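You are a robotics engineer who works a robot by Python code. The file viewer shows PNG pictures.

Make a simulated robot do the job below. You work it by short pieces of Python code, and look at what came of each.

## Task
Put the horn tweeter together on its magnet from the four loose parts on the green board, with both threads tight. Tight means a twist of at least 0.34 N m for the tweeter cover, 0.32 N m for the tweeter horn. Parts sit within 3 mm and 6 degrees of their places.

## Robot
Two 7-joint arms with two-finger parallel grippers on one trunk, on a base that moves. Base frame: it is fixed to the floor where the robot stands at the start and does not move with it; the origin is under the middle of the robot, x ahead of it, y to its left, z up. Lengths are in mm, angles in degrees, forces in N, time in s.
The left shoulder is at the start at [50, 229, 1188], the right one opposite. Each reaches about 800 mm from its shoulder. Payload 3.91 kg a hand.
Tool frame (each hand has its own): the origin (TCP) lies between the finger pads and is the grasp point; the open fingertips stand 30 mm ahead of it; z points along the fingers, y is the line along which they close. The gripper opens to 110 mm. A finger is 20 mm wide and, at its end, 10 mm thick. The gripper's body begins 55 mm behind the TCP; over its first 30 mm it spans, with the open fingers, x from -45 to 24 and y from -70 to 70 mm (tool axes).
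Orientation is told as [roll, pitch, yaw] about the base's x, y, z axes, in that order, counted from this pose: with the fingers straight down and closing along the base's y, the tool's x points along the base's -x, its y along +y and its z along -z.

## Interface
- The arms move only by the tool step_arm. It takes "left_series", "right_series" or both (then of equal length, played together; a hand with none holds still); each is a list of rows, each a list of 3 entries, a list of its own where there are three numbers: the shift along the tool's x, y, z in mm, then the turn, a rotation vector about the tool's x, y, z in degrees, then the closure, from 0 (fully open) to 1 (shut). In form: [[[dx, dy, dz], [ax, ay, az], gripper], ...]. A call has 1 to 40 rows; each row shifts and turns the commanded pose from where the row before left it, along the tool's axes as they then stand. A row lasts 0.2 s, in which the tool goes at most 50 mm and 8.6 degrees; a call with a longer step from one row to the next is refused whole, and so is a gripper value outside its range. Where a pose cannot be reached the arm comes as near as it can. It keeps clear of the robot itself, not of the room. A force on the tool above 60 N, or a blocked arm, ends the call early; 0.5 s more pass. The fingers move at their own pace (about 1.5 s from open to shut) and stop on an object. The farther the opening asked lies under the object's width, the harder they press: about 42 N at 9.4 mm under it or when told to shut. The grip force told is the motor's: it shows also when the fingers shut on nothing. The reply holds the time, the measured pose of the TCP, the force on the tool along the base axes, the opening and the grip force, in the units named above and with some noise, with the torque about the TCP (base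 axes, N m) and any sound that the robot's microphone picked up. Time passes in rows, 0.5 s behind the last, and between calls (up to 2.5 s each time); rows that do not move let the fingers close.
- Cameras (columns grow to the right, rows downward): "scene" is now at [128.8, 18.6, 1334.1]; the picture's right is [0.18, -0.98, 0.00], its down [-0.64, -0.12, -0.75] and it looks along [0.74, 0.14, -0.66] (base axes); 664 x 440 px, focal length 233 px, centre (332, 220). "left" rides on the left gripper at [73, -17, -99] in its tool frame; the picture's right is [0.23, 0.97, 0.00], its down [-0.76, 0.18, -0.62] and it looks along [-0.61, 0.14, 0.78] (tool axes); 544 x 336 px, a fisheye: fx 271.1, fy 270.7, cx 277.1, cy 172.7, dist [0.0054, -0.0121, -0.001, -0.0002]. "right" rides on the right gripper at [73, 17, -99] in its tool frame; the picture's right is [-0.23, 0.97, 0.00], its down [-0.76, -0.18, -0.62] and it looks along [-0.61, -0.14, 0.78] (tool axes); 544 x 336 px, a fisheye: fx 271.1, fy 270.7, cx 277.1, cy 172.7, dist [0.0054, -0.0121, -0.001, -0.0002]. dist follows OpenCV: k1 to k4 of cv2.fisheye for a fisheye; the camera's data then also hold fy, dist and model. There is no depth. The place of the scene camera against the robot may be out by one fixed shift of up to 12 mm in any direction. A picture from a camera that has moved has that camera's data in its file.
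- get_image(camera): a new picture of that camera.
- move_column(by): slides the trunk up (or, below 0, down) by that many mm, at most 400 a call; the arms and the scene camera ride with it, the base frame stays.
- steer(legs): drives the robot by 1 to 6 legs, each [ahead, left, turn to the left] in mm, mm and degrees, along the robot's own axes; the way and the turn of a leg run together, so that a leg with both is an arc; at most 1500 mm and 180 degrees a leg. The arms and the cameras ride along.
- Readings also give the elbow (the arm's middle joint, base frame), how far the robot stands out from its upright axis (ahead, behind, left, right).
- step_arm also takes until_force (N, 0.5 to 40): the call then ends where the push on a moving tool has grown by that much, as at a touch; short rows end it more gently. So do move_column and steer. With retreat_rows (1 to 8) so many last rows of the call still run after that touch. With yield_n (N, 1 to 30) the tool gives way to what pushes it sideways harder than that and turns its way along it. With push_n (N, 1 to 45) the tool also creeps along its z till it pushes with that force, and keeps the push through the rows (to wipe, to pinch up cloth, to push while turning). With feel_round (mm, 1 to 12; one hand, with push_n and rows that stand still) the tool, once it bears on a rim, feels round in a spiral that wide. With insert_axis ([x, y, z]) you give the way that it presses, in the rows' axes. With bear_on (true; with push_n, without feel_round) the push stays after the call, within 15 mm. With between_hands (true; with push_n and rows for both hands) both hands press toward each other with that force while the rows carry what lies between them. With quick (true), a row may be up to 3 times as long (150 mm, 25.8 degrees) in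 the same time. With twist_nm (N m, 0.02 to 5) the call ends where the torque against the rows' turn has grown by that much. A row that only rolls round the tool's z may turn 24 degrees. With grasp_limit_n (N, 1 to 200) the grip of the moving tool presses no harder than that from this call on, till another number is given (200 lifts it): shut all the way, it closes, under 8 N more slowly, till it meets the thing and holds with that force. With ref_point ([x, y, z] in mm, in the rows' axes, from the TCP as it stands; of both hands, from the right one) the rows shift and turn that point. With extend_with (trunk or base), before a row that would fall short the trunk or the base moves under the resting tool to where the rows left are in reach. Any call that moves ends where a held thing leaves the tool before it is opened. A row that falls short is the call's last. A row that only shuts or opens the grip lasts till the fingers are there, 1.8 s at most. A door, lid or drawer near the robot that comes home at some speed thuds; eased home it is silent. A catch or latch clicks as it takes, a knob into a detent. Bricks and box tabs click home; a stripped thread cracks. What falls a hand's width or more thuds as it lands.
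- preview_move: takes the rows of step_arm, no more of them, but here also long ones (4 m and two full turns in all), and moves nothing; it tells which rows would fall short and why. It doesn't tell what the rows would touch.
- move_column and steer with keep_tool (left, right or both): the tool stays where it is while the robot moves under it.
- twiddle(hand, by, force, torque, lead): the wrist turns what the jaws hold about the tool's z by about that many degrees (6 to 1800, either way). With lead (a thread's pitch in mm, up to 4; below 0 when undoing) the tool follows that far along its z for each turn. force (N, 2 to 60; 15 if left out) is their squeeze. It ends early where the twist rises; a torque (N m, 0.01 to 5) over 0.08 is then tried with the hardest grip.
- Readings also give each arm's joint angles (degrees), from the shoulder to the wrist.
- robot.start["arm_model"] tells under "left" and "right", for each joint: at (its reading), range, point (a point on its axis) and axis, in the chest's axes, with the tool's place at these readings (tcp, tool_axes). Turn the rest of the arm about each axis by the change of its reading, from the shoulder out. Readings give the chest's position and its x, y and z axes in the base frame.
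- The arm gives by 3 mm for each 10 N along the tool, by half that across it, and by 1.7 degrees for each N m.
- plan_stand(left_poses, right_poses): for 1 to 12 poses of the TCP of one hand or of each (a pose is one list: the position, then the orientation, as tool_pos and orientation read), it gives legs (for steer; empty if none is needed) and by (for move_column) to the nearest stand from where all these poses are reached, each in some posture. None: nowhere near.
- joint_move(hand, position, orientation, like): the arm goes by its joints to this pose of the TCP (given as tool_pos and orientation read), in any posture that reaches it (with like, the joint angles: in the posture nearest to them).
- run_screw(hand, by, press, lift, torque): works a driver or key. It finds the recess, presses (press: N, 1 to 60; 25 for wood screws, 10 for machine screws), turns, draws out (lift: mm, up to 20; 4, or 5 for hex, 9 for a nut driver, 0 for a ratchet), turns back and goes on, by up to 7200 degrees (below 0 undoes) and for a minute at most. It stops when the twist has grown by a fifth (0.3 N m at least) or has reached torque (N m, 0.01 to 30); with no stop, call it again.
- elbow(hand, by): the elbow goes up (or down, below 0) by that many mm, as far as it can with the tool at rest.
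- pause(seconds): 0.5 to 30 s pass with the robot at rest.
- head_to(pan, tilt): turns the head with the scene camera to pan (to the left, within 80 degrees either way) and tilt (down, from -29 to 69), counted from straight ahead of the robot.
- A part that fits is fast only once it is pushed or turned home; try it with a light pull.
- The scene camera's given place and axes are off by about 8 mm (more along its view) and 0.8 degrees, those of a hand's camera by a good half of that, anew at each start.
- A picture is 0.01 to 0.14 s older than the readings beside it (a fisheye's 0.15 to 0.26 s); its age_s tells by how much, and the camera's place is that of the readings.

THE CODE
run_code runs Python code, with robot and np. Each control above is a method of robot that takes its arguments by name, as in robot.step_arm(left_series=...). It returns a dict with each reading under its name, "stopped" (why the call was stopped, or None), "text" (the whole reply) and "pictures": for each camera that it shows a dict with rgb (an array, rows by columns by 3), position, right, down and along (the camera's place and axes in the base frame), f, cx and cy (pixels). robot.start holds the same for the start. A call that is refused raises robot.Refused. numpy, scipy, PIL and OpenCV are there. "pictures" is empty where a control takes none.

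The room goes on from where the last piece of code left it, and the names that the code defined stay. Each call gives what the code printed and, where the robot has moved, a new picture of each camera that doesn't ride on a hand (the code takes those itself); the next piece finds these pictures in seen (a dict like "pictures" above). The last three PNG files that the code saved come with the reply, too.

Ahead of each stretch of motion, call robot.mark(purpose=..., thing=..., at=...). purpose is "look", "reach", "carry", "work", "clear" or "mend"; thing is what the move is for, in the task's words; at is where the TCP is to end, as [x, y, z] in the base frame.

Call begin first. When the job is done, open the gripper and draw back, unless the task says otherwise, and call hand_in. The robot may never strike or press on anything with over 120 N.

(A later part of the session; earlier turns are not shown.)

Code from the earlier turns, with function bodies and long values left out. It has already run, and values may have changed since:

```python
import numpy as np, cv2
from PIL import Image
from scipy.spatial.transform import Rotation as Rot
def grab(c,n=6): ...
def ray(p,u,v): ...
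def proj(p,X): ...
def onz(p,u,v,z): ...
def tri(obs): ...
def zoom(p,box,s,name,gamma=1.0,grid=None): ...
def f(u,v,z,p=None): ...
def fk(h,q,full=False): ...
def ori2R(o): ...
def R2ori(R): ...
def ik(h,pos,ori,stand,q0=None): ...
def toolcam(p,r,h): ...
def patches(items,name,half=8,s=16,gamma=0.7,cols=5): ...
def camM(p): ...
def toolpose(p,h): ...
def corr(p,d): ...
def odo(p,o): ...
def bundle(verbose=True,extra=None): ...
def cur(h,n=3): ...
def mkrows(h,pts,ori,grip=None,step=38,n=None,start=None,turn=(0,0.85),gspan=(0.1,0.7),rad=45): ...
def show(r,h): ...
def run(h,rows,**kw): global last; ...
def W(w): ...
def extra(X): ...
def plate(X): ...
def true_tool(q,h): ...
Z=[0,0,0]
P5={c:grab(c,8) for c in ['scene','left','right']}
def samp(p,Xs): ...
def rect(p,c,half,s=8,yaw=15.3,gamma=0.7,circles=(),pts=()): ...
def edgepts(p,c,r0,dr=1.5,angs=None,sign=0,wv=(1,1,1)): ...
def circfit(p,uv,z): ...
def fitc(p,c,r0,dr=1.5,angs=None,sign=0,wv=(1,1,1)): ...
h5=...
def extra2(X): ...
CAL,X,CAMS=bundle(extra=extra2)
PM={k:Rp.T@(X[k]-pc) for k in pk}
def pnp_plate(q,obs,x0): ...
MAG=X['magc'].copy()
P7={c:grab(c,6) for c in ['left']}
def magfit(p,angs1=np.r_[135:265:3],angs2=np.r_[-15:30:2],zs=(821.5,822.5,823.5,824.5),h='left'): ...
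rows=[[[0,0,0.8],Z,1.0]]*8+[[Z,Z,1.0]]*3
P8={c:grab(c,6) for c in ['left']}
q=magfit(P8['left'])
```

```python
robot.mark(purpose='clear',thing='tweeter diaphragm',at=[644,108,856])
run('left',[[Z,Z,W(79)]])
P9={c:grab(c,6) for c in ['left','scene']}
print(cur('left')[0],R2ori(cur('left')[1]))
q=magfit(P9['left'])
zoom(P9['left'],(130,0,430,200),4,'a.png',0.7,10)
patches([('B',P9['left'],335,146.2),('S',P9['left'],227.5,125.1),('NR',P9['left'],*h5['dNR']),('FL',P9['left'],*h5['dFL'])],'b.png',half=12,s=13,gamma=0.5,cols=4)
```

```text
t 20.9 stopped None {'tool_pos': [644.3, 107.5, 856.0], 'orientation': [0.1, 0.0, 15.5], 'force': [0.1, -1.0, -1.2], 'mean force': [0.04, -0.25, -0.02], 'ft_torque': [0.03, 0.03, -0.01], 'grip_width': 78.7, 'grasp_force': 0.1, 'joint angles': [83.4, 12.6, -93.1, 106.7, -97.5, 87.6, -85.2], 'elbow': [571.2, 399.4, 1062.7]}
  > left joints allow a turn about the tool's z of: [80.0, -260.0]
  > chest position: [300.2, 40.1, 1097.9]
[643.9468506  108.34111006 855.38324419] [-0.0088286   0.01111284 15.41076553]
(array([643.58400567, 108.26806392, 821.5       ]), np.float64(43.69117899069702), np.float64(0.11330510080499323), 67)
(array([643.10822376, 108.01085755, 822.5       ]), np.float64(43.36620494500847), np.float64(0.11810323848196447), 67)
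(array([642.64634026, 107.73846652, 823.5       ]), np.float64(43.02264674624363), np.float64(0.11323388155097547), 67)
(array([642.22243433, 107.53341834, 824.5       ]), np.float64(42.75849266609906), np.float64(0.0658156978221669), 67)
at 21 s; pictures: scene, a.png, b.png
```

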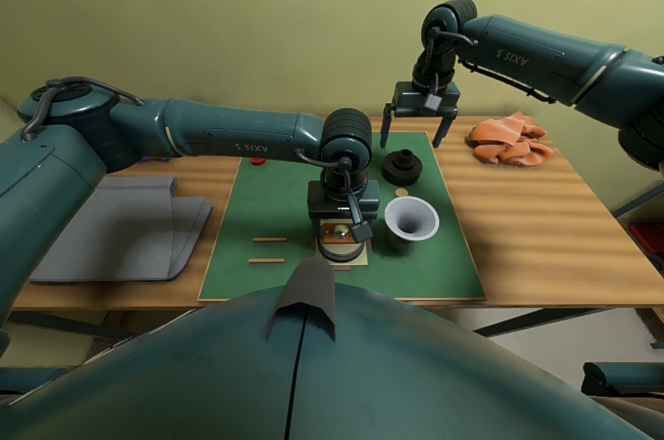

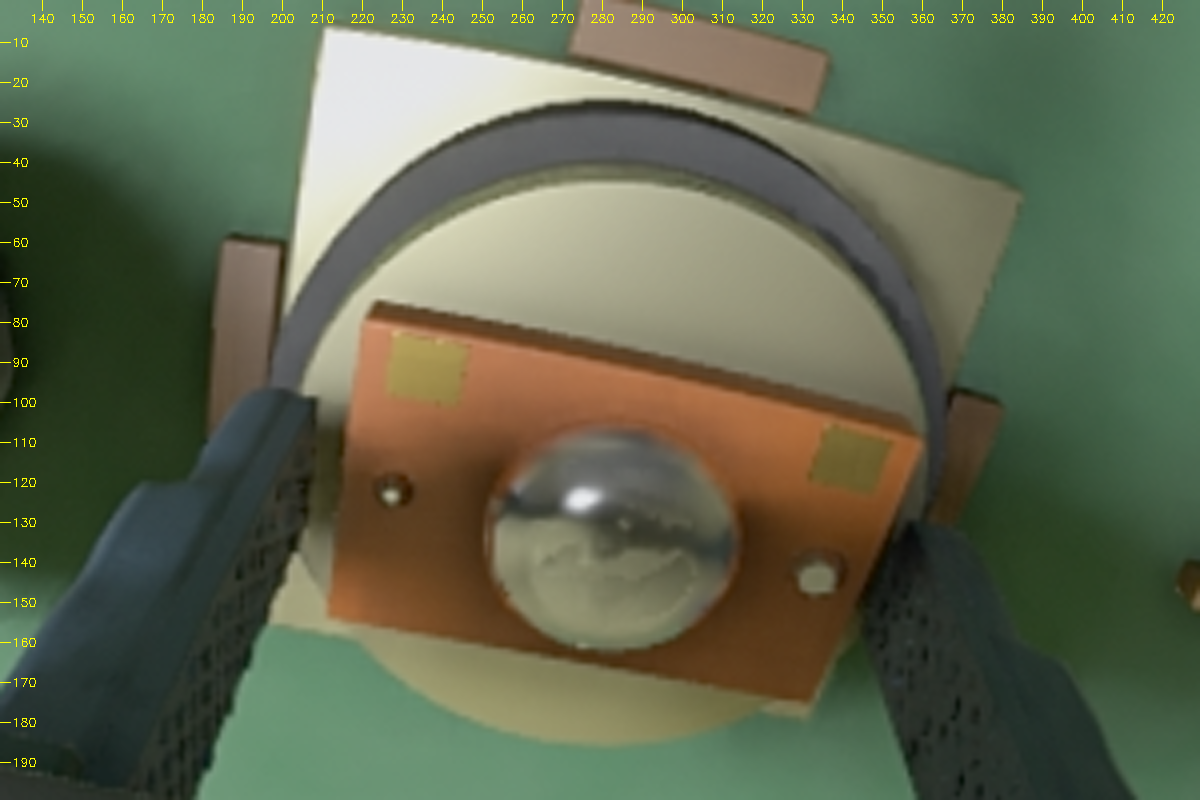

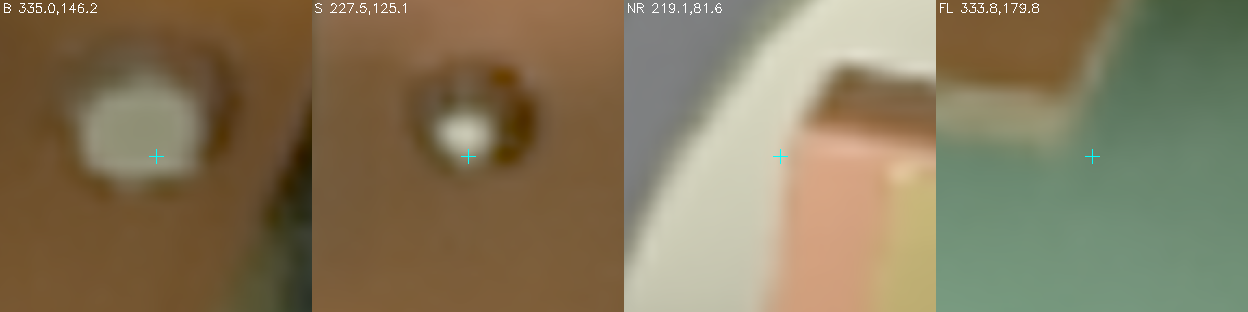

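```python
h9={'dNR':(220.2,79.4),'dNL':(360.6,108.8),'dFR':(211.1,153.9),'dFL':(332,175.3),'dpadL':(342,114),'dpadR':(236.2,92)}
patches([(k,P9['left'],*h9[k]) for k in h9],'b.png',gamma=0.55,cols=3,half=10)
print(pnp_plate(q,h9,[644,107,833,0,0,15]))
ims=[]
for vn in ['L1','L2','L3','R1','R5','S1']:
    ims.append(rect(CAMS[vn],X['plugtop'],35,6,circles=[19.5]))
Image.fromarray(np.vstack([np.hstack(ims[:3]),np.hstack(ims[3:])])).save('a.png')
```

```text
(array([643.81040503, 108.42227748, 828.15112354,  -0.42875634,   0.37989818,  15.56112216]), np.float64(1.6153351097303243))
at 21 s; pictures: b.png, a.png
```

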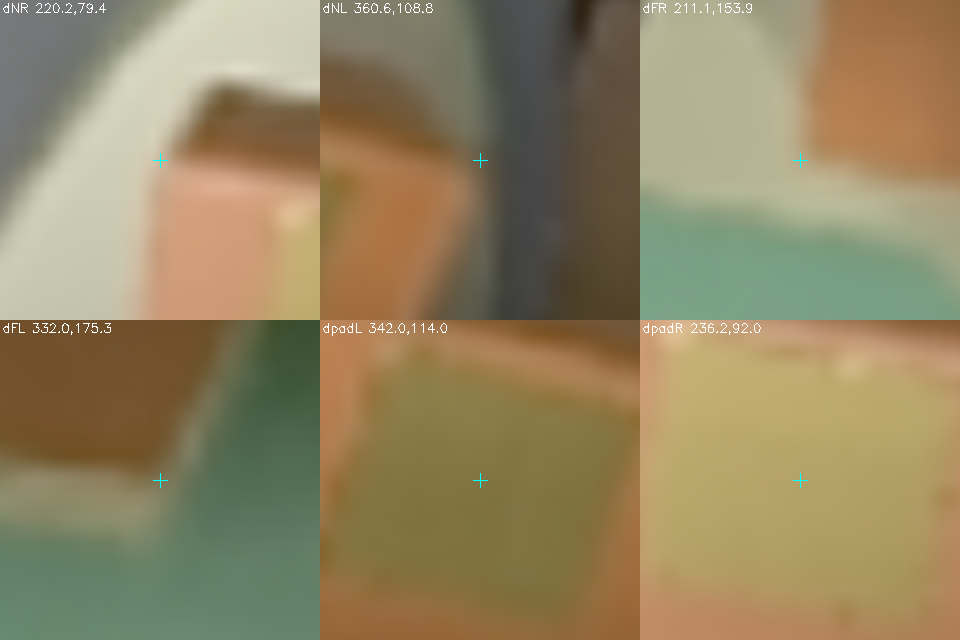

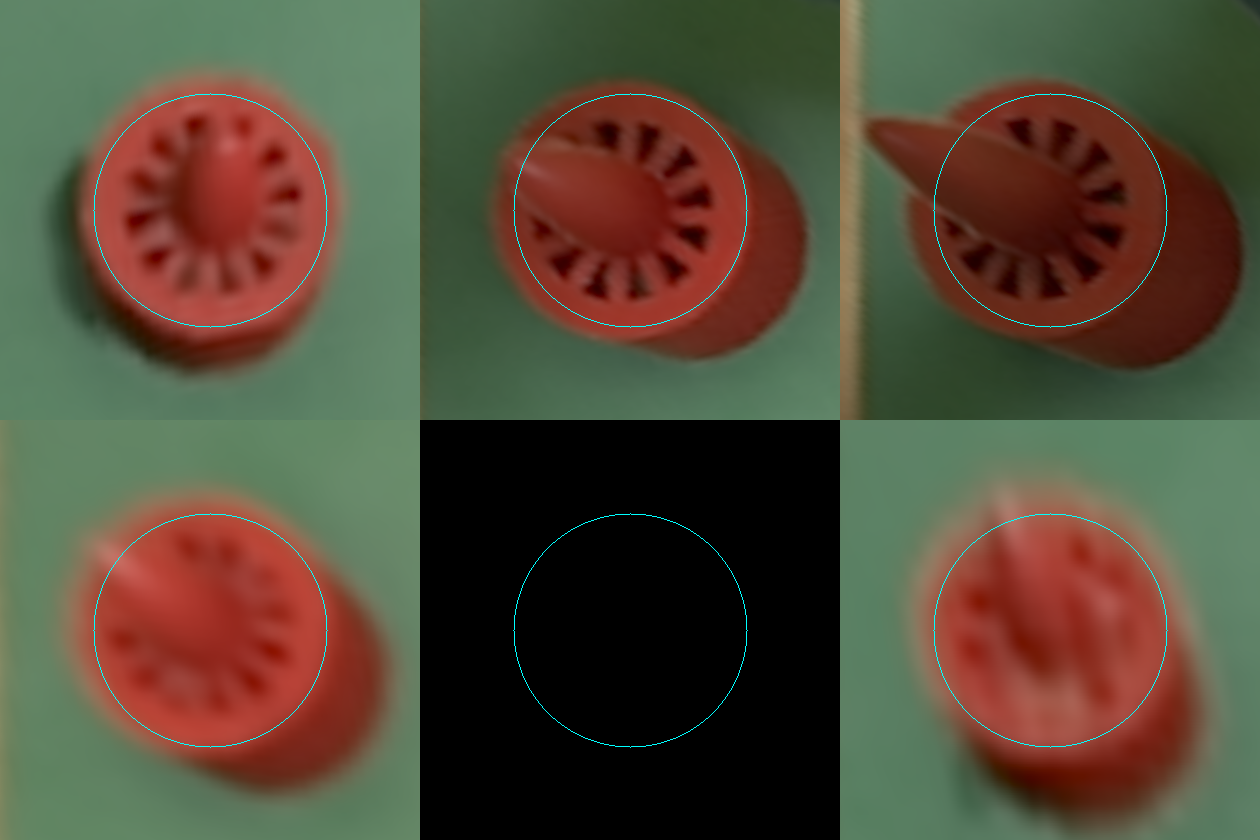

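```python
for z in [800.5,801.5,802.5]:
  for vn,an in [('L1',np.r_[-40:100:4]),('L2',np.r_[-10:50:4,100:150:4]),('L3',np.r_[-5:50:4,110:160:4]),('R1',np.r_[-10:40:4,90:140:4])]:
    print(vn,fitc(CAMS[vn],np.array([830.1,385.2,z]),21.5,2,an,sign=-1,wv=(1,-1,0)))
PLUG=np.array([830.0,385.2,801.3])
p0=cur('left')[0]
rows=mkrows('left',[[p0[0],p0[1],905],[PLUG[0],PLUG[1],900],[PLUG[0],PLUG[1],828]],[0,0,15],W(62),gspan=(0.25,0.7),rad=40)
print(len(rows),robot.preview_move(left_series=rows)['text'])
```

```text
L1 (array([831.09540691, 385.20299941, 800.5       ]), np.float64(20.896167462139804), np.float64(0.13215989548146823), 35)
L2 (array([829.58949586, 386.33114961, 800.5       ]), np.float64(21.362221348448497), np.float64(0.04403490334242477), 28)
L3 (array([829.60070681, 387.36695619, 800.5       ]), np.float64(21.51431295443196), np.float64(0.05357817509469598), 27)
R1 (array([830.65349421, 386.96367974, 800.5       ]), np.float64(21.009712234821432), np.float64(0.1238514803825641), 26)
L1 (array([830.44352909, 385.13074723, 801.5       ]), np.float64(20.840455865326238), np.float64(0.13043600967824887), 35)
L2 (array([829.42055801, 385.32541876, 801.5       ]), np.float64(21.236526058864314), np.float64(0.04928922572718086), 28)
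L3 (array([829.31644769, 385.94848304, 801.5       ]), np.float64(21.331952593897274), np.float64(0.05916731513177709), 27)
R1 (array([830.23974853, 385.91617388, 801.5       ]), np.float64(20.932201856263614), np.float64(0.12385196656852315), 26)
L1 (array([829.82548041, 385.08610976, 802.5       ]), np.float64(20.74873828322295), np.float64(0.13946918989611845), 35)
L2 (array([829.25372351, 384.3500263 , 802.5       ]), np.float64(21.089925441491825), np.float64(0.04189292657378019), 28)
L3 (array([829.04065638, 384.55158627, 802.5       ]), np.float64(21.138948231876817), np.float64(0.058503750149416334), 27)
R1 (array([829.8038961 , 384.85082523, 802.5       ]), np.float64(20.868586902707204), np.float64(0.12456922670781267), 26)
17 every row is in reach
at 21 s; pictures: scene
```

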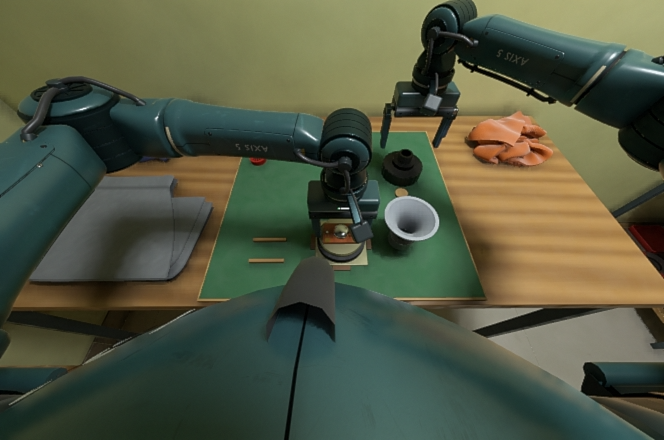

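```python
PLUG=np.array([829.6,385.2,802])
rows=mkrows('left',[[p0[0],p0[1],905],[PLUG[0],PLUG[1],900],[PLUG[0],PLUG[1],829]],[0,0,15],W(62),gspan=(0.25,0.7),rad=40)
robot.mark(purpose='reach',thing='tweeter phase plug',at=[829.6,385.2,824])
run('left',rows)
P10={c:grab(c,6) for c in ['left','scene']}
print(cur('left')[0],R2ori(cur('left')[1]))
q=corr(P10['left'],CAL['left'])
for z in [801,802,803]: print(fitc(q,np.array([PLUG[0],PLUG[1],z]),21.2,2.5,np.r_[-60:110:4],sign=-1,wv=(1,-1,0)))
zoom(P10['left'],(180,60,380,200),6,'a.png',0.7,10)
zoom(P10['scene'],(300,180,450,280),8,'b.png',0.6,10)
```

```text
t 24.8 stopped None {'tool_pos': [829.9, 384.9, 829.3], 'orientation': [-0.1, -0.2, 14.9], 'force': [-0.2, -0.8, -0.1], 'ft_torque': [-0.02, 0.02, -0.01], 'grip_width': 63.5, 'grasp_force': 0.1, 'joint angles': [81.6, 24.0, -89.3, 55.5, -94.7, 83.2, -148.5], 'elbow': [540.3, 455.2, 1055.5]}
  > left joints allow a turn about the tool's z of: [20.0, -320.0]
  > chest position: [300.2, 40.1, 1097.9]
[830.38846426 384.79757437 829.84169417] [-0.17162935 -0.15076627 14.76635894]
(array([830.27647324, 384.06098921, 801.        ]), np.float64(21.151500792936027), np.float64(0.04465186214812178), 43)
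(array([829.77813841, 383.78554236, 802.        ]), np.float64(20.98524733699666), np.float64(0.04568550536835758), 43)
(array([829.28680593, 383.51595579, 803.        ]), np.float64(20.813365589177526), np.float64(0.04472878954969772), 43)
at 25 s; pictures: scene, a.png, b.png
```

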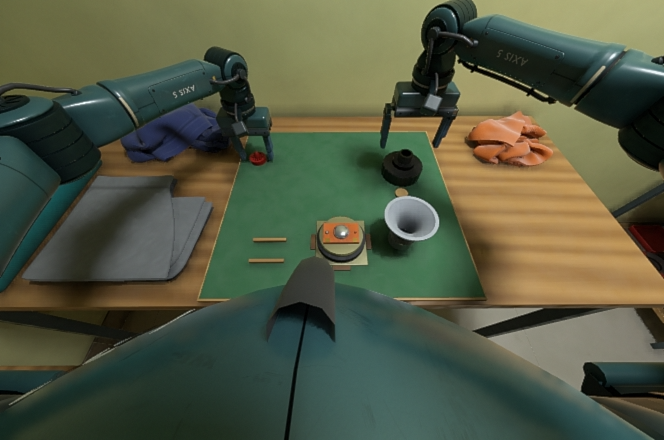

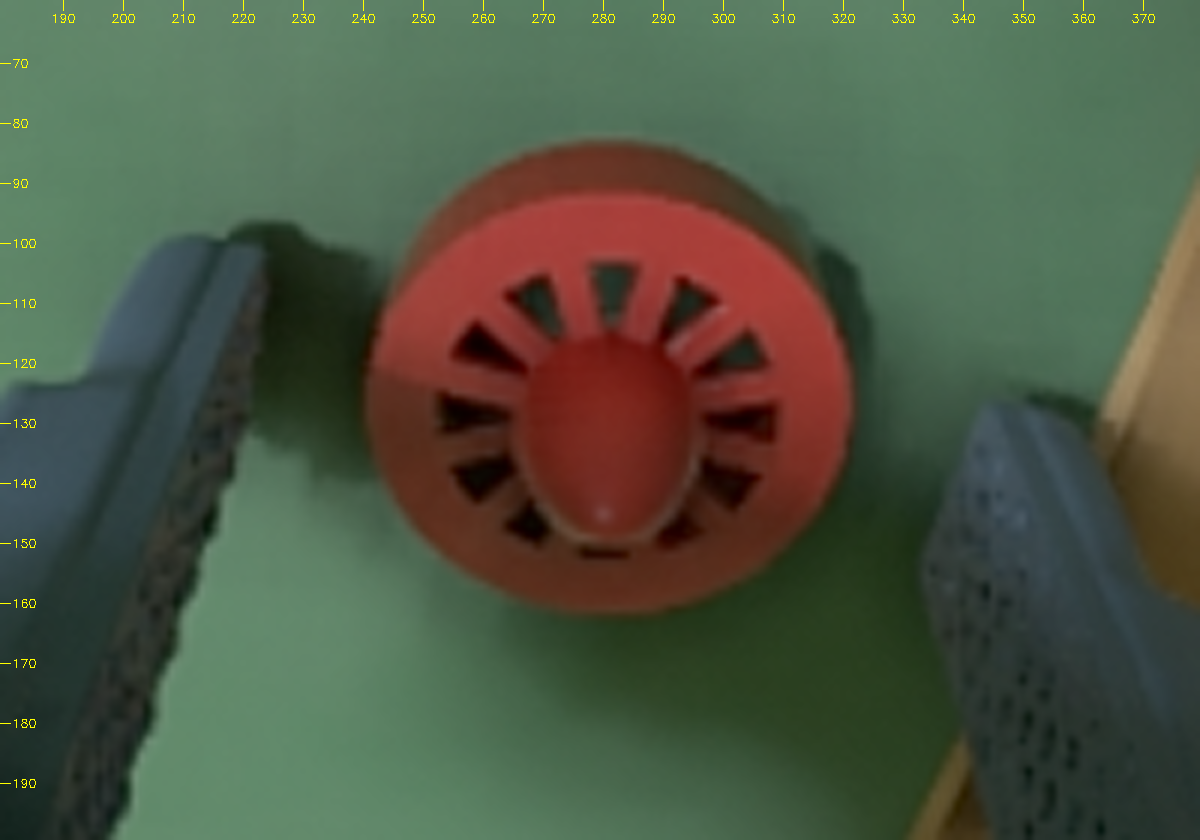

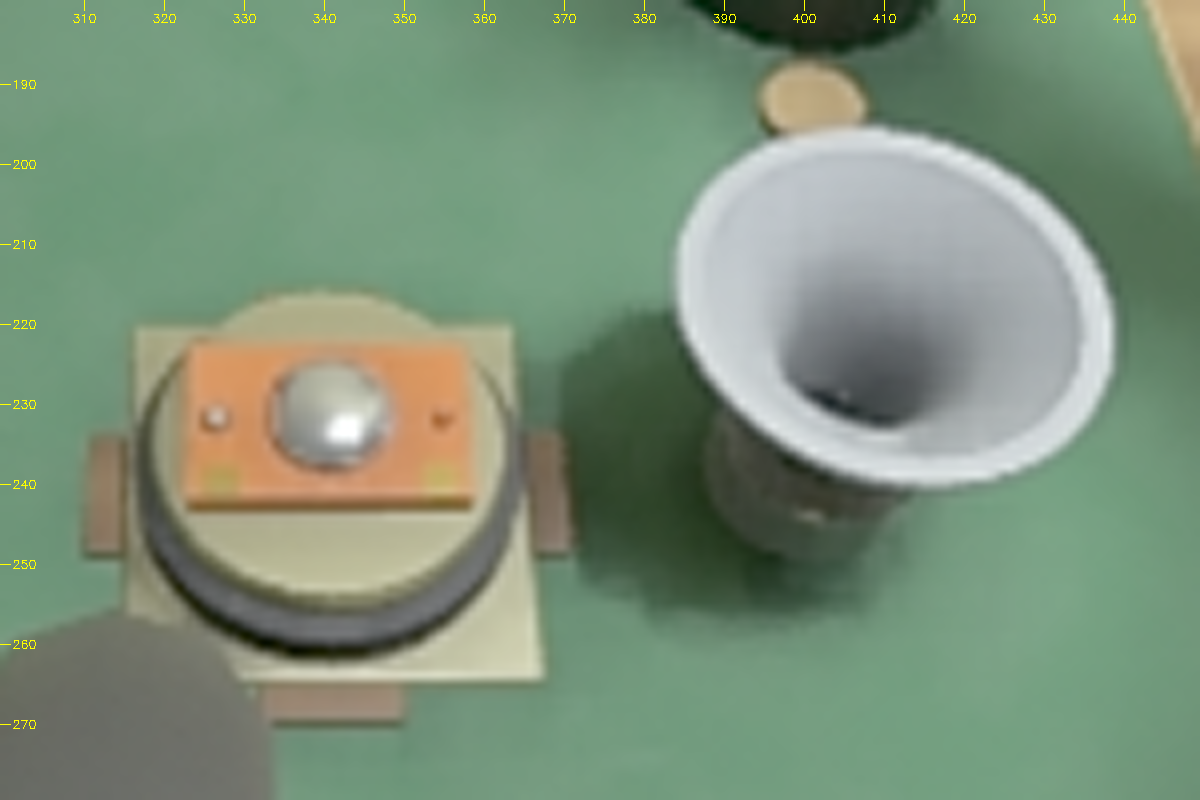

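```python
rows=[[[0.1,-0.3,3],Z,W(56)],[[0.1,-0.3,2.8],Z,W(50)],[Z,Z,1.0]]
run('left',rows,grasp_limit_n=18)
P11={c:grab(c,6) for c in ['left']}
t,Rt=cur('left');print(t,R2ori(Rt))
q=corr(P11['left'],CAL['left'])
for z in [800,801,802]: print(fitc(q,np.array([830.2,384.2,z]),21.2,2.5,np.r_[-60:110:4,150:250:4],sign=-1,wv=(1,-1,0)))
zoom(P11['left'],(180,60,380,200),6,'a.png',0.7,10)
```

```text
t 26.4 stopped None {'tool_pos': [830.6, 384.6, 824.1], 'orientation': [-0.1, -0.2, 14.9], 'force': [0.4, -0.7, 0.5], 'ft_torque': [-0.01, -0.01, 0.02], 'grip_width': 41.3, 'grasp_force': 15.9, 'joint angles': [81.1, 23.7, -89.5, 55.1, -94.9, 82.7, -148.5], 'elbow': [541.1, 451.0, 1051.3]}
  > left joints allow a turn about the tool's z of: [20.0, -320.0]
  > chest position: [300.2, 40.1, 1097.9]
[829.56129979 385.04789421 824.07433853] [-0.11530416 -0.08507031 14.75319249]
(array([830.16718907, 385.81243793, 800.        ]), np.float64(21.53501930893904), np.float64(0.05010530811800429), 68)
(array([829.65021841, 385.51935378, 801.        ]), np.float64(21.35553286234764), np.float64(0.05158894643311207), 68)
(array([829.13642071, 385.22609666, 802.        ]), np.float64(21.175379913731586), np.float64(0.04863479331467779), 68)
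at 26 s; pictures: scene, a.png
```

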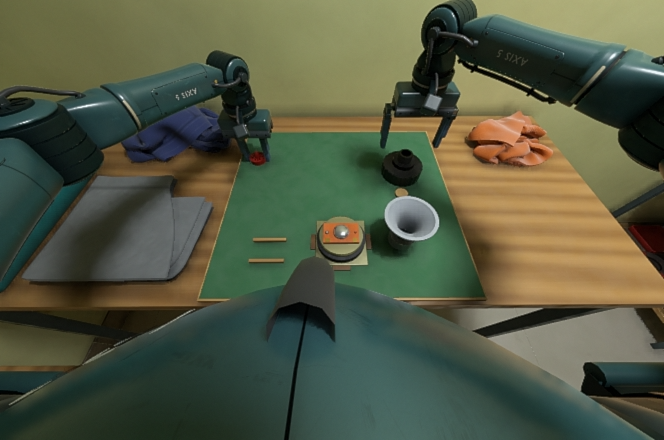

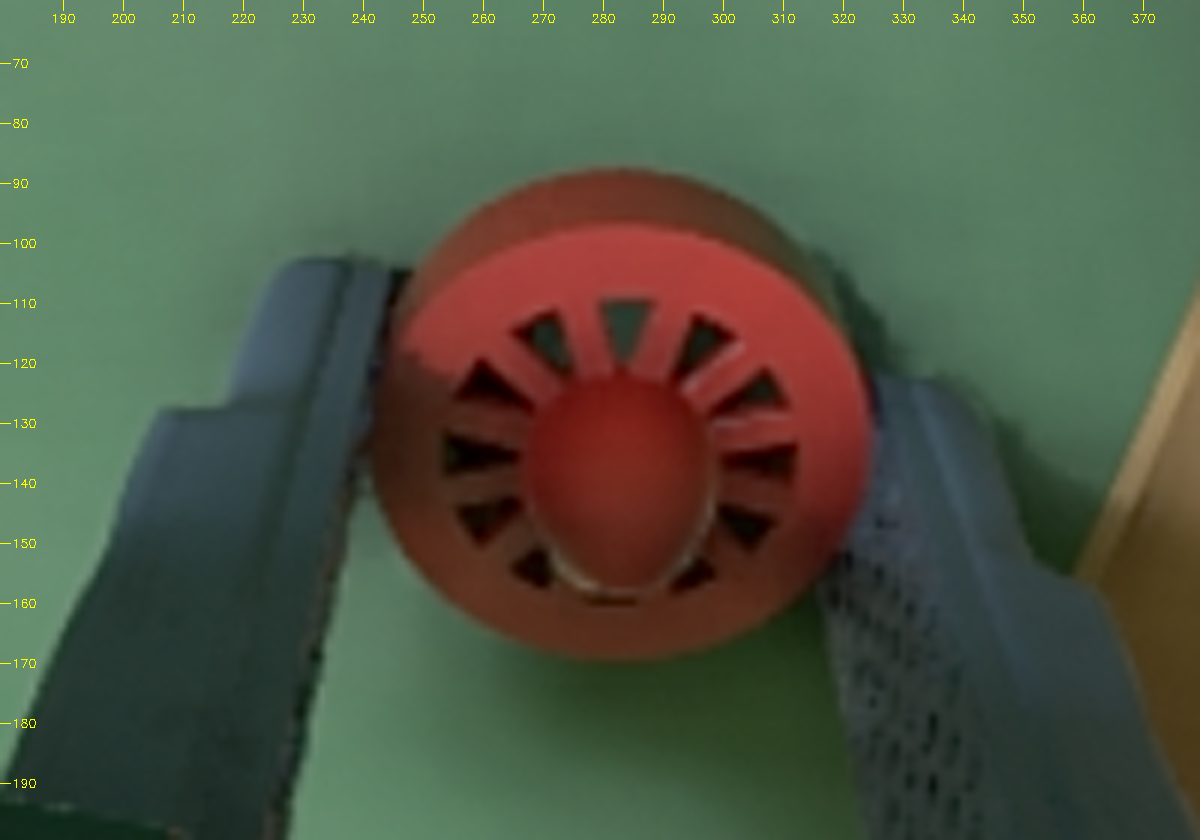

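```python
robot.mark(purpose='carry',thing='tweeter phase plug',at=[644,108,864.5])
rows=mkrows('left',[[t[0],t[1],900],[644.1,107.6,910],[644.1,107.6,879]],[0,0,-27],rad=45,turn=(0.1,0.85))
print(robot.preview_move(left_series=rows)['text'])
run('left',rows)
P12={c:grab(c,6) for c in ['left']}
t,Rt=cur('left');print(t,R2ori(Rt))
q=corr(P12['left'],CAL['left'])
Rm=Rot.from_euler('z',15.55,degrees=True).as_matrix()
pr={k:proj(q,np.array([643.8,108.2,828.2])+Rm@PM[k])[0] for k in PM}
patches([(k,P12['left'],*pr[k]) for k in pr],'b.png',gamma=0.55,cols=4,half=10)
zoom(P12['left'],(160,20,400,200),5,'a.png',0.7,10)
```

```text
every row is in reach
t 30.3 stopped None {'tool_pos': [646.7, 105.2, 879.1], 'orientation': [0.1, 0.4, -27.1], 'force': [-0.6, 0.4, -0.4], 'ft_torque': [0.0, 0.0, -0.02], 'grip_width': 41.3, 'grasp_force': 16.0, 'joint angles': [85.9, 12.0, -91.4, 106.4, -94.4, 89.3, -127.4], 'elbow': [572.5, 393.3, 1076.5]}
  > left joints allow a turn about the tool's z of: [40.0, -300.0]
  > chest position: [300.2, 40.1, 1097.8]
[646.14660951 105.29765727 879.01128485] [  0.11392389   0.33355863 -26.99463952]
at 30 s; pictures: scene, b.png, a.png
```

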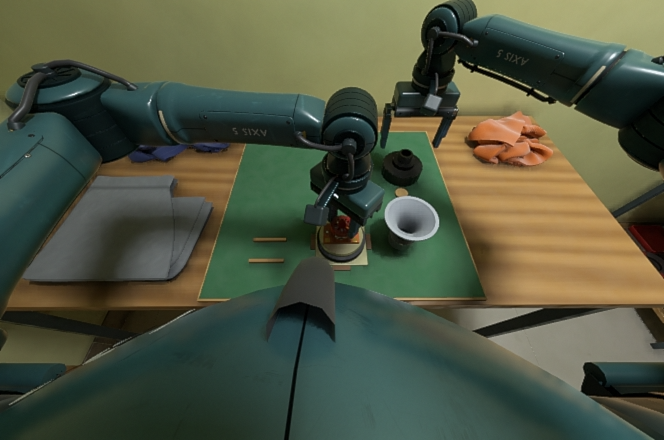

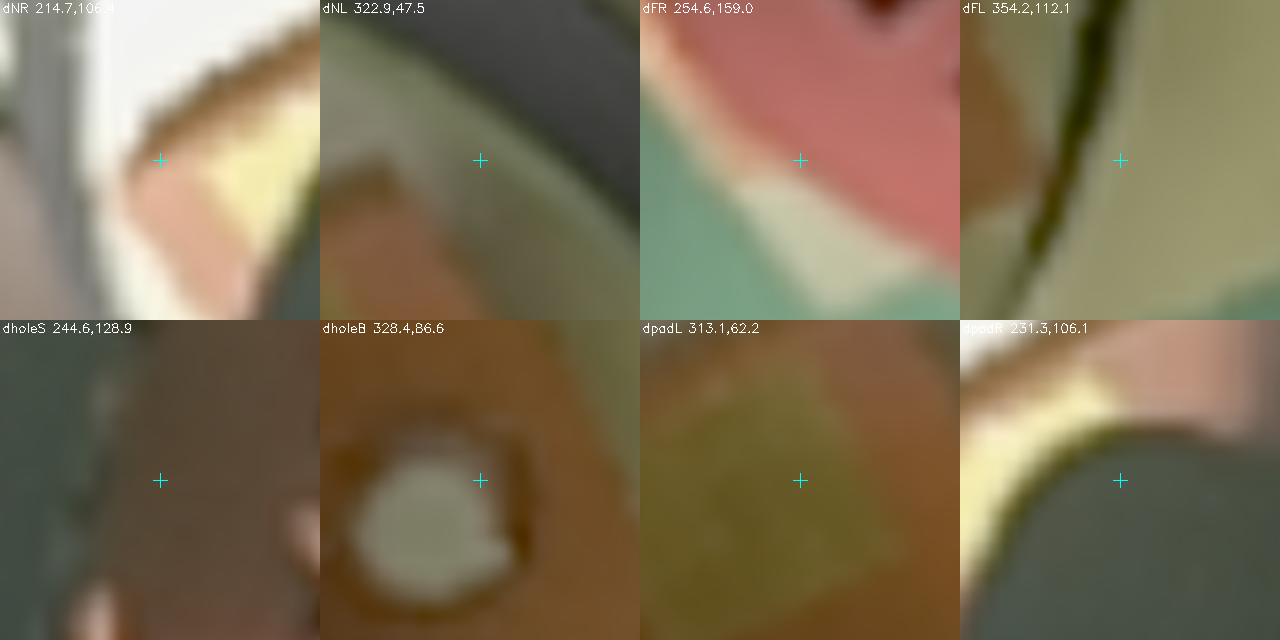

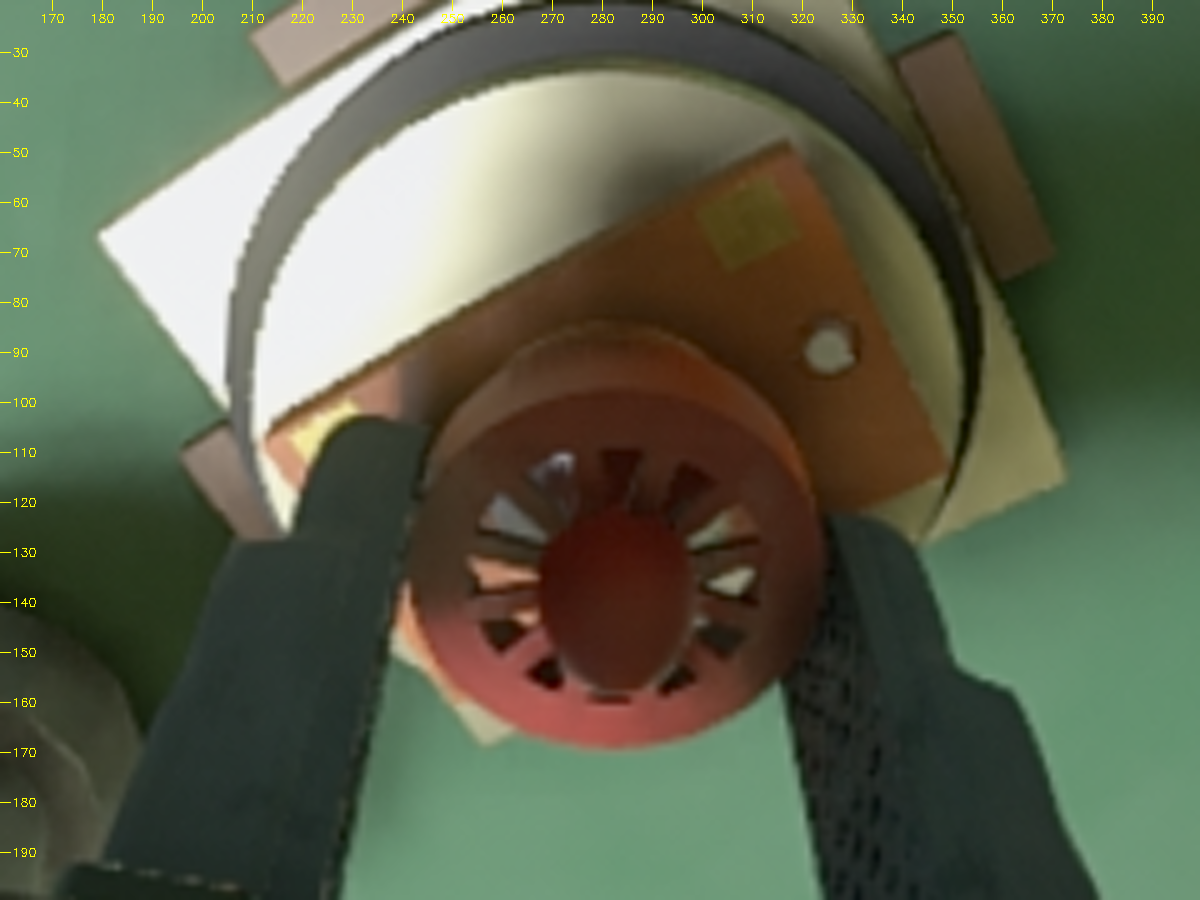

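```python
h12={'dNR':(212.0,108.4),'dNL':(318.5,50.2),'dFL':(349.6,113.6),'dpadL':(309.3,64.3),'dholeB':(325.4,88.2)}
patches([(k,P12['left'],*h12[k]) for k in h12],'b.png',gamma=0.55,cols=3,half=10)
pp,e=pnp_plate(q,h12,[644,107,828,0,0,15]);print(pp,e)
for z in [817,818,819,820,821,822]:
    c=np.array([pp[0],pp[1],z]);c=onz(q,*proj(q,pp[:3]-[0,0,7])[0],z)
    print(fitc(q,c,44,1.5,np.r_[50:260:3],sign=-1))
for dz in [22,23,24,25]: print(dz,fitc(q,onz(q,*proj(q,t+Rt@[0.1,0.4,22.6])[0],t[2]-dz),21.2,1.5,np.r_[-90:10:4,110:220:4],sign=0))
```

```text
[644.97030967 105.86493051 827.00409363  -0.23162542   0.16749641  15.467051  ] 3.7375067348207267
(array([646.29511196, 105.36072337, 817.        ]), np.float64(45.3725976946377), np.float64(0.1518739043215831), 70)
(array([645.86934576, 105.45619198, 818.        ]), np.float64(45.08395313636014), np.float64(0.15937995706567065), 70)
(array([645.42239377, 105.542599  , 819.        ]), np.float64(44.79255415517358), np.float64(0.15089146396769237), 70)
(array([644.99083995, 105.63602413, 820.        ]), np.float64(44.5067388007342), np.float64(0.14716160373121312), 70)
(array([644.55750661, 105.72301674, 821.        ]), np.float64(44.21660527806378), np.float64(0.15044511743446165), 70)
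(array([644.12258161, 105.8120974 , 822.        ]), np.float64(43.92625232558855), np.float64(0.156299875528763), 70)
22 (array([645.73089036, 105.76596835, 857.01128485]), np.float64(21.051443039698416), np.float64(0.07100721456340153), 53)
23 (array([646.30856697, 105.65258358, 856.01128485]), np.float64(21.22634068664631), np.float64(0.06713099285064672), 53)
24 (array([646.87822803, 105.53204579, 855.01128485]), np.float64(21.41103049311804), np.float64(0.07646963909638416), 53)
25 (array([647.44966078, 105.41407466, 854.01128485]), np.float64(21.58822805230082), np.float64(0.07632812164546365), 53)
at 30 s; pictures: b.png
```

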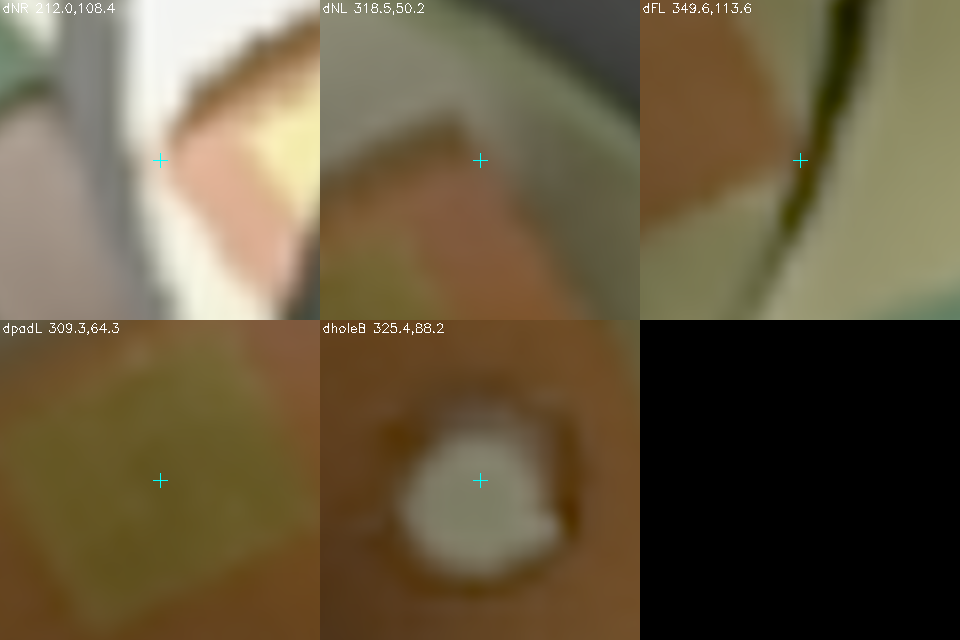

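```python
rows=mkrows('left',[t+[-1.2,0.15,-4]],[0,0,-27],n=2,start=(t,Rt))+[[[0,0,3],Z,1.0]]*3+[[[0,0,1.2],Z,1.0]]*6
run('left',rows,until_force=4)
P13={c:grab(c,6) for c in ['left']}
t,Rt=cur('left');print(t,R2ori(Rt))
q=corr(P13['left'],CAL['left'])
for z in [819,820,821]:
    print(fitc(q,np.array([645,105.8,z]),44.4,1.5,np.r_[50:260:3],sign=-1))
for dz in [22,23]: print(dz,fitc(q,onz(q,*proj(q,t+Rt@[0.1,0.4,22.6])[0],t[2]-dz),21.2,1.5,np.r_[-90:10:4,110:220:4],sign=0))
zoom(P13['left'],(160,20,400,200),5,'a.png',0.6,10)
```

```text
t 32.1 stopped stopped in row 7 (left hand): the force on the tool changed by as much as was asked; the commanded pose now lies on the row's line, as far along as the tool got {'tool_pos': [646.0, 105.6, 865.8], 'orientation': [-0.2, 0.0, -27.0], 'force': [-0.2, -0.2, 0.7], 'ft_torque': [-0.04, 0.0, -0.01], 'grip_width': 41.3, 'grasp_force': 16.3, 'joint angles': [84.6, 12.3, -92.5, 106.6, -96.1, 87.8, -127.4], 'elbow': [572.3, 396.2, 1068.7]}
  > left joints allow a turn about the tool's z of: [40.0, -300.0]
  > chest position: [300.1, 40.1, 1097.8]
  > stopped in row 7 (left hand): the force on the tool changed by as much as was asked; the commanded pose now lies on the row's line, as far along as the tool got
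[644.06969672 106.83664263 865.25541766] [ -0.08207765  -0.06256885 -27.10895473]
(array([644.75684426, 107.67870808, 819.        ]), np.float64(44.68462143874439), np.float64(0.11809908669095748), 70)
(array([644.26750621, 107.77731781, 820.        ]), np.float64(44.36268808197649), np.float64(0.11559529247318778), 70)
(array([643.78662138, 107.87476767, 821.        ]), np.float64(44.055688633323726), np.float64(0.11050436201360014), 70)
22 (array([643.84258273, 107.2227792 , 843.25541766]), np.float64(21.15320166699911), np.float64(0.11389534874968987), 53)
23 (array([644.4146677 , 107.10021408, 842.25541766]), np.float64(21.33557019188814), np.float64(0.12129541770431729), 53)
at 32 s; pictures: scene, a.png
```

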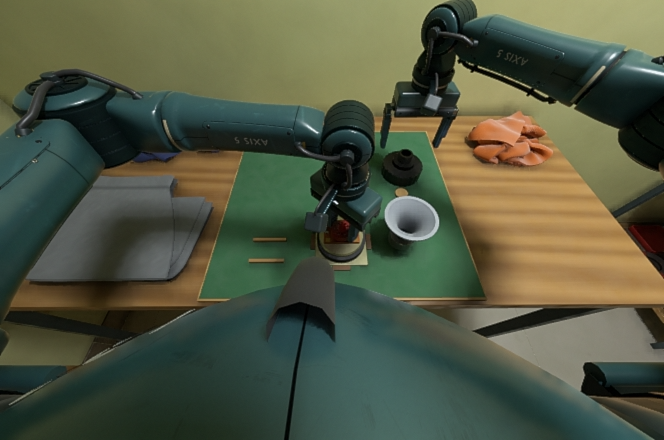

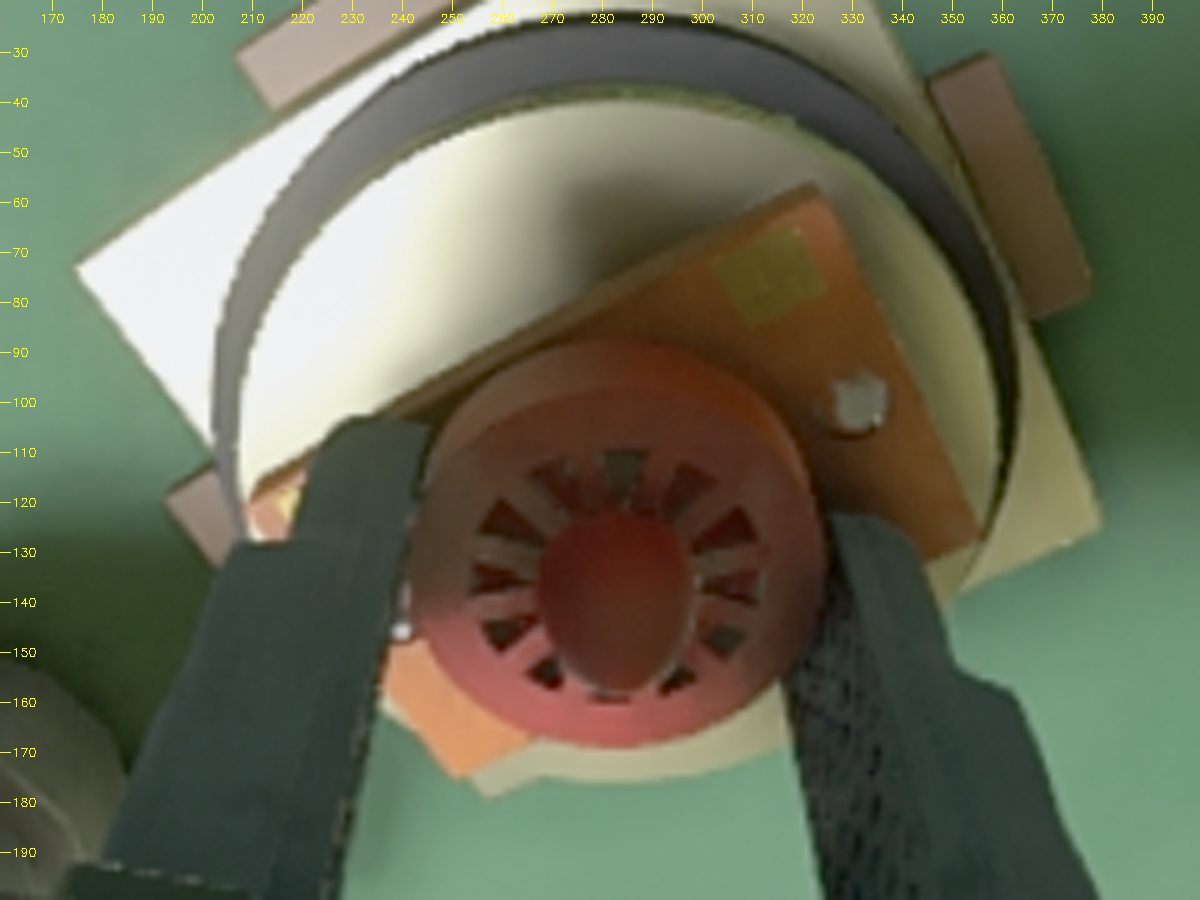

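```python
for z in [826,827,828,829,830]:
    uv=edgepts(q,np.array([644.2,107.15,828]),21.25,1.5,np.r_[110:220:4]);Pp=np.array([onz(q,u,v,z)[:2] for u,v in uv]);print(z,np.median(np.linalg.norm(Pp-[644.18,107.15],axis=1)))
robot.mark(purpose='clear',thing='tweeter phase plug',at=[644,107,865.5])
run('left',[[Z,Z,W(54)]])
P14={c:grab(c,6) for c in ['left']}
t,Rt=cur('left');print(t,R2ori(Rt))
q=corr(P14['left'],CAL['left'])
for z in [819,820,821]:
    print(fitc(q,np.array([645,106.8,z]),44.4,1.5,np.r_[50:260:3],sign=-1))
for dz in [22,23,24]: print(dz,fitc(q,onz(q,*proj(q,t+Rt@[0.1,0.4,22.6])[0],t[2]-dz),21.2,1.5,np.r_[-110:40:4,110:220:4],sign=0))
zoom(P14['left'],(160,20,400,200),5,'a.png',0.6,10)
```

```text
826 20.14824205921999
827 20.47566223224391
828 20.820457553689806
829 21.114284959597278
830 21.37833528704423
t 32.7 stopped None {'tool_pos': [646.8, 106.4, 865.6], 'orientation': [-0.2, 0.0, -27.0], 'force': [0.1, 0.3, 1.0], 'mean force': [0.01, -0.07, 0.4], 'ft_torque': [-0.02, -0.03, -0.04], 'grip_width': 54.6, 'grasp_force': 0.0, 'joint angles': [84.6, 12.3, -92.5, 106.4, -96.1, 87.8, -127.6], 'elbow': [572.3, 396.2, 1068.7]}
  > left joints allow a turn about the tool's z of: [40.0, -300.0]
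  > chest position: [300.2, 40.1, 1097.8]
[645.5177804  106.17603241 865.06460425] [ -0.19394058   0.06168158 -27.01872873]
(array([645.24814402, 106.67800356, 819.        ]), np.float64(44.75038667297786), np.float64(0.13893184004935222), 68)
(array([644.77753741, 106.77630136, 820.        ]), np.float64(44.44242720677091), np.float64(0.12517823483360146), 68)
(array([644.28383167, 106.88085098, 821.        ]), np.float64(44.11076895467676), np.float64(0.14180323815310203), 68)
22 (array([644.63041798, 106.33874608, 843.06460425]), np.float64(21.06228127193225), np.float64(0.12203487464665308), 66)
23 (array([645.20511299, 106.20865277, 842.06460425]), np.float64(21.23791147569701), np.float64(0.1159516854347089), 66)
24 (array([645.77412939, 106.0854276 , 841.06460425]), np.float64(21.417072432743183), np.float64(0.11578044566270229), 66)
at 33 s; pictures: scene, a.png
```

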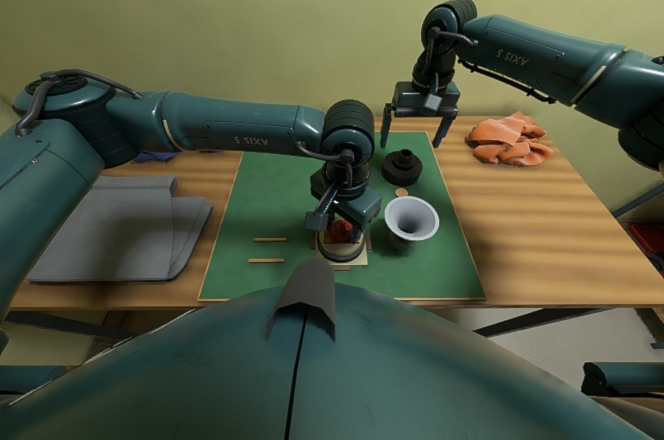

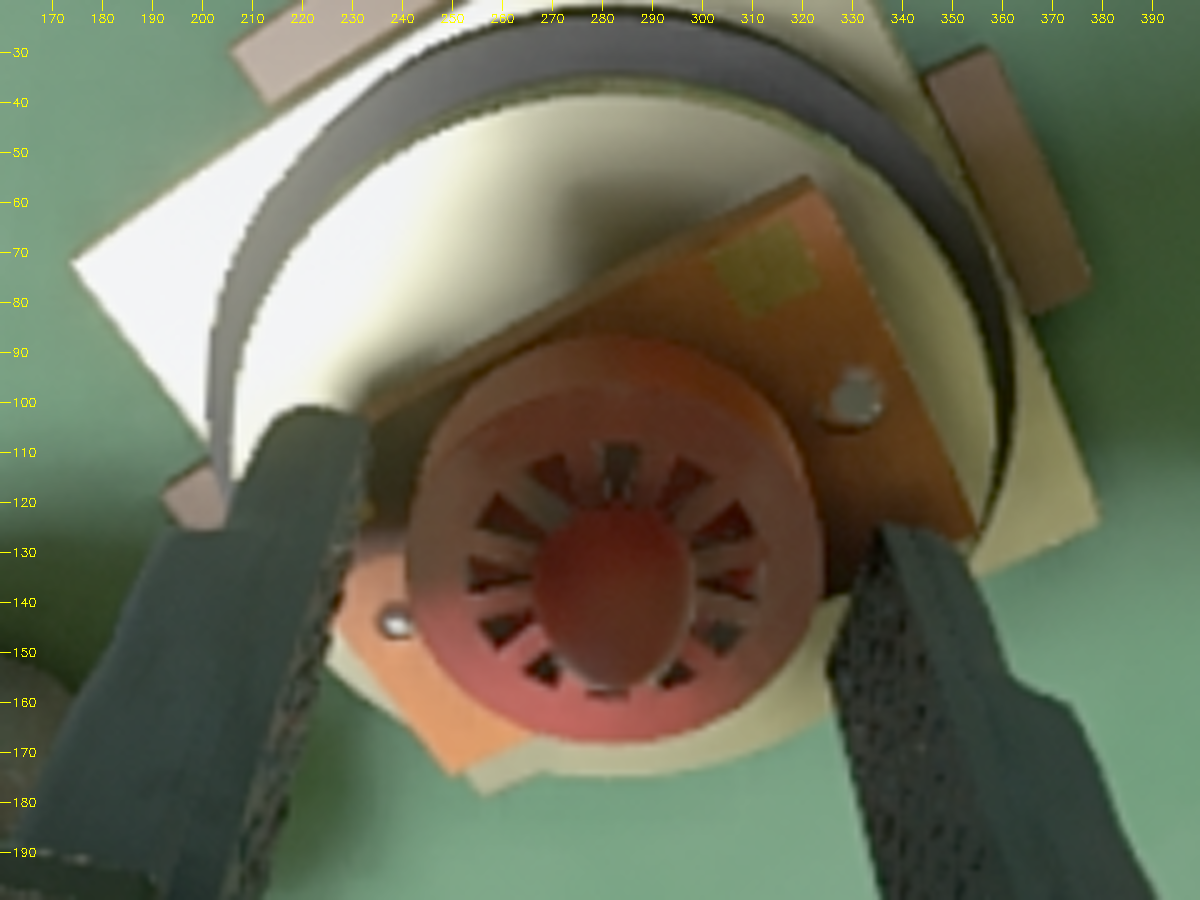

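```python
h14={'dNL':(322.8,59.2),'dFL':(355.6,127.3),'dFR':(249.6,174.7),'dpadL':(312.6,73.6),'dholeS':(239.1,143.3)}
patches([(k,P14['left'],*h14[k]) for k in h14]+[('B',P14['left'],330.5,99)],'b.png',gamma=0.5,cols=3,half=10)
print(pnp_plate(q,h14,[644,107,828,0,0,15]))
# cover
for vn in ['R1','R5']:
  qq=CAMS[vn]
  for z in [818,821,824]:
    print(vn,'top',fitc(qq,np.array([881.8,9.2,z]),48,4,np.r_[-60:110:3] if vn=='R5' else np.r_[0:260:3],sign=0))
  print('spig',fitc(qq,np.array([881.8,9.2,855.5]),17,2,np.r_[120:280:4],sign=-1),fitc(qq,np.array([881.8,9.2,855.5]),11.5,2,sign=1))
for vn in ['S1','L5','R0','L0']:
  for z in [864,868,872]:
    an={'L0':np.r_[190:350:4]}.get(vn,np.r_[-70:70:4,200:290:4] if vn=='L5' else None)
    print(vn,fitc(CAMS[vn],np.array([686,-13,z]),47,4,an,sign=-1))
Image.fromarray(np.hstack([rect(CAMS['R5'],[881.8,9.2,821],60,5,gamma=0.5,circles=[48]),rect(CAMS['R1'],[881.8,9.2,821],60,5,gamma=0.5,circles=[48])])).save('a.png')
zoom(P5['left'],(0,0,180,180),6,'c.png',0.5,10)
```

```text
(array([645.5774657 , 106.07798312, 827.27072375,  -0.05684312,  -0.29675323,  15.00975781]), np.float64(2.6911412776705674))
R1 top (array([884.34122568,   7.94909521, 818.        ]), np.float64(49.14575154818773), np.float64(0.4683408498183397), 87)
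R1 top (array([882.42251794,   8.68668833, 821.        ]), np.float64(48.609934175593324), np.float64(0.4371450048450569), 87)
R1 top (array([880.51338036,   9.42042633, 824.        ]), np.float64(48.07955697978525), np.float64(0.4468762582374879), 87)
spig (array([880.61851919,   9.26322986, 855.5       ]), np.float64(15.234811742136262), np.float64(0.06712465397287293), 40) (array([881.86459606,   9.05480208, 855.5       ]), np.float64(11.120141804259001), np.float64(0.08523450192712634), 72)
R5 top (array([883.32069005,   9.10434818, 818.        ]), np.float64(49.31315653477002), np.float64(0.3786071717888859), 57)
R5 top (array([882.1337303 ,   9.06675043, 821.        ]), np.float64(48.541955180969524), np.float64(0.37719908172149985), 57)
R5 top (array([880.88752741,   9.01090183, 824.        ]), np.float64(47.79639055022875), np.float64(0.3281117200020134), 57)
spig (array([881.50489966,   9.17208034, 855.5       ]), np.float64(15.659741022358366), np.float64(0.06385954978836939), 40) (array([881.81083972,   9.13288642, 855.5       ]), np.float64(11.543173820597369), np.float64(0.03398567653969309), 72)
S1 (array([686.94990363, -12.78778532, 864.        ]), np.float64(45.520152945817195), np.float64(1.0420406212757243), 71)
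S1 (array([688.71480635, -15.00155894, 868.        ]), np.float64(50.315008290526414), np.float64(0.15029133725508004), 72)
S1 (array([685.68213318, -14.14366991, 872.        ]), np.float64(49.762948840836735), np.float64(0.1450078439842386), 72)
L5 (array([693.35713481, -16.56038329, 864.        ]), np.float64(46.87952788726896), np.float64(1.0174441727290855), 47)
L5 (array([695.78124113, -17.31187371, 868.        ]), np.float64(45.00186553136469), np.float64(0.5330628763807965), 51)
L5 (array([693.82733968, -14.79944856, 872.        ]), np.float64(43.26189871331973), np.float64(0.6821565680833857), 52)
R0 (array([686.35784736, -11.74827048, 864.        ]), np.float64(45.92596078492273), np.float64(1.3598390346204319), 72)
R0 (array([690.43535549, -12.65049818, 868.        ]), np.float64(50.86943581824899), np.float64(0.23835888702719288), 72)
R0 (array([686.80546313, -13.36808754, 872.        ]), np.float64(50.23823925403983), np.float64(0.22524829103052113), 72)
L0 (array([682.34837836, -27.17375353, 864.        ]), np.float64(38.84649371247622), np.float64(1.0668955609074864), 40)
L0 (array([688.48619629,  -7.55156516, 868.        ]), np.float64(49.46162147046774), np.float64(1.2066528727388643), 38)
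L0 (array([685.38411768, -16.31454954, 872.        ]), np.float64(48.5341244720932), np.float64(0.3693801974165538), 40)
at 33 s; pictures: b.png, a.png, c.png
```

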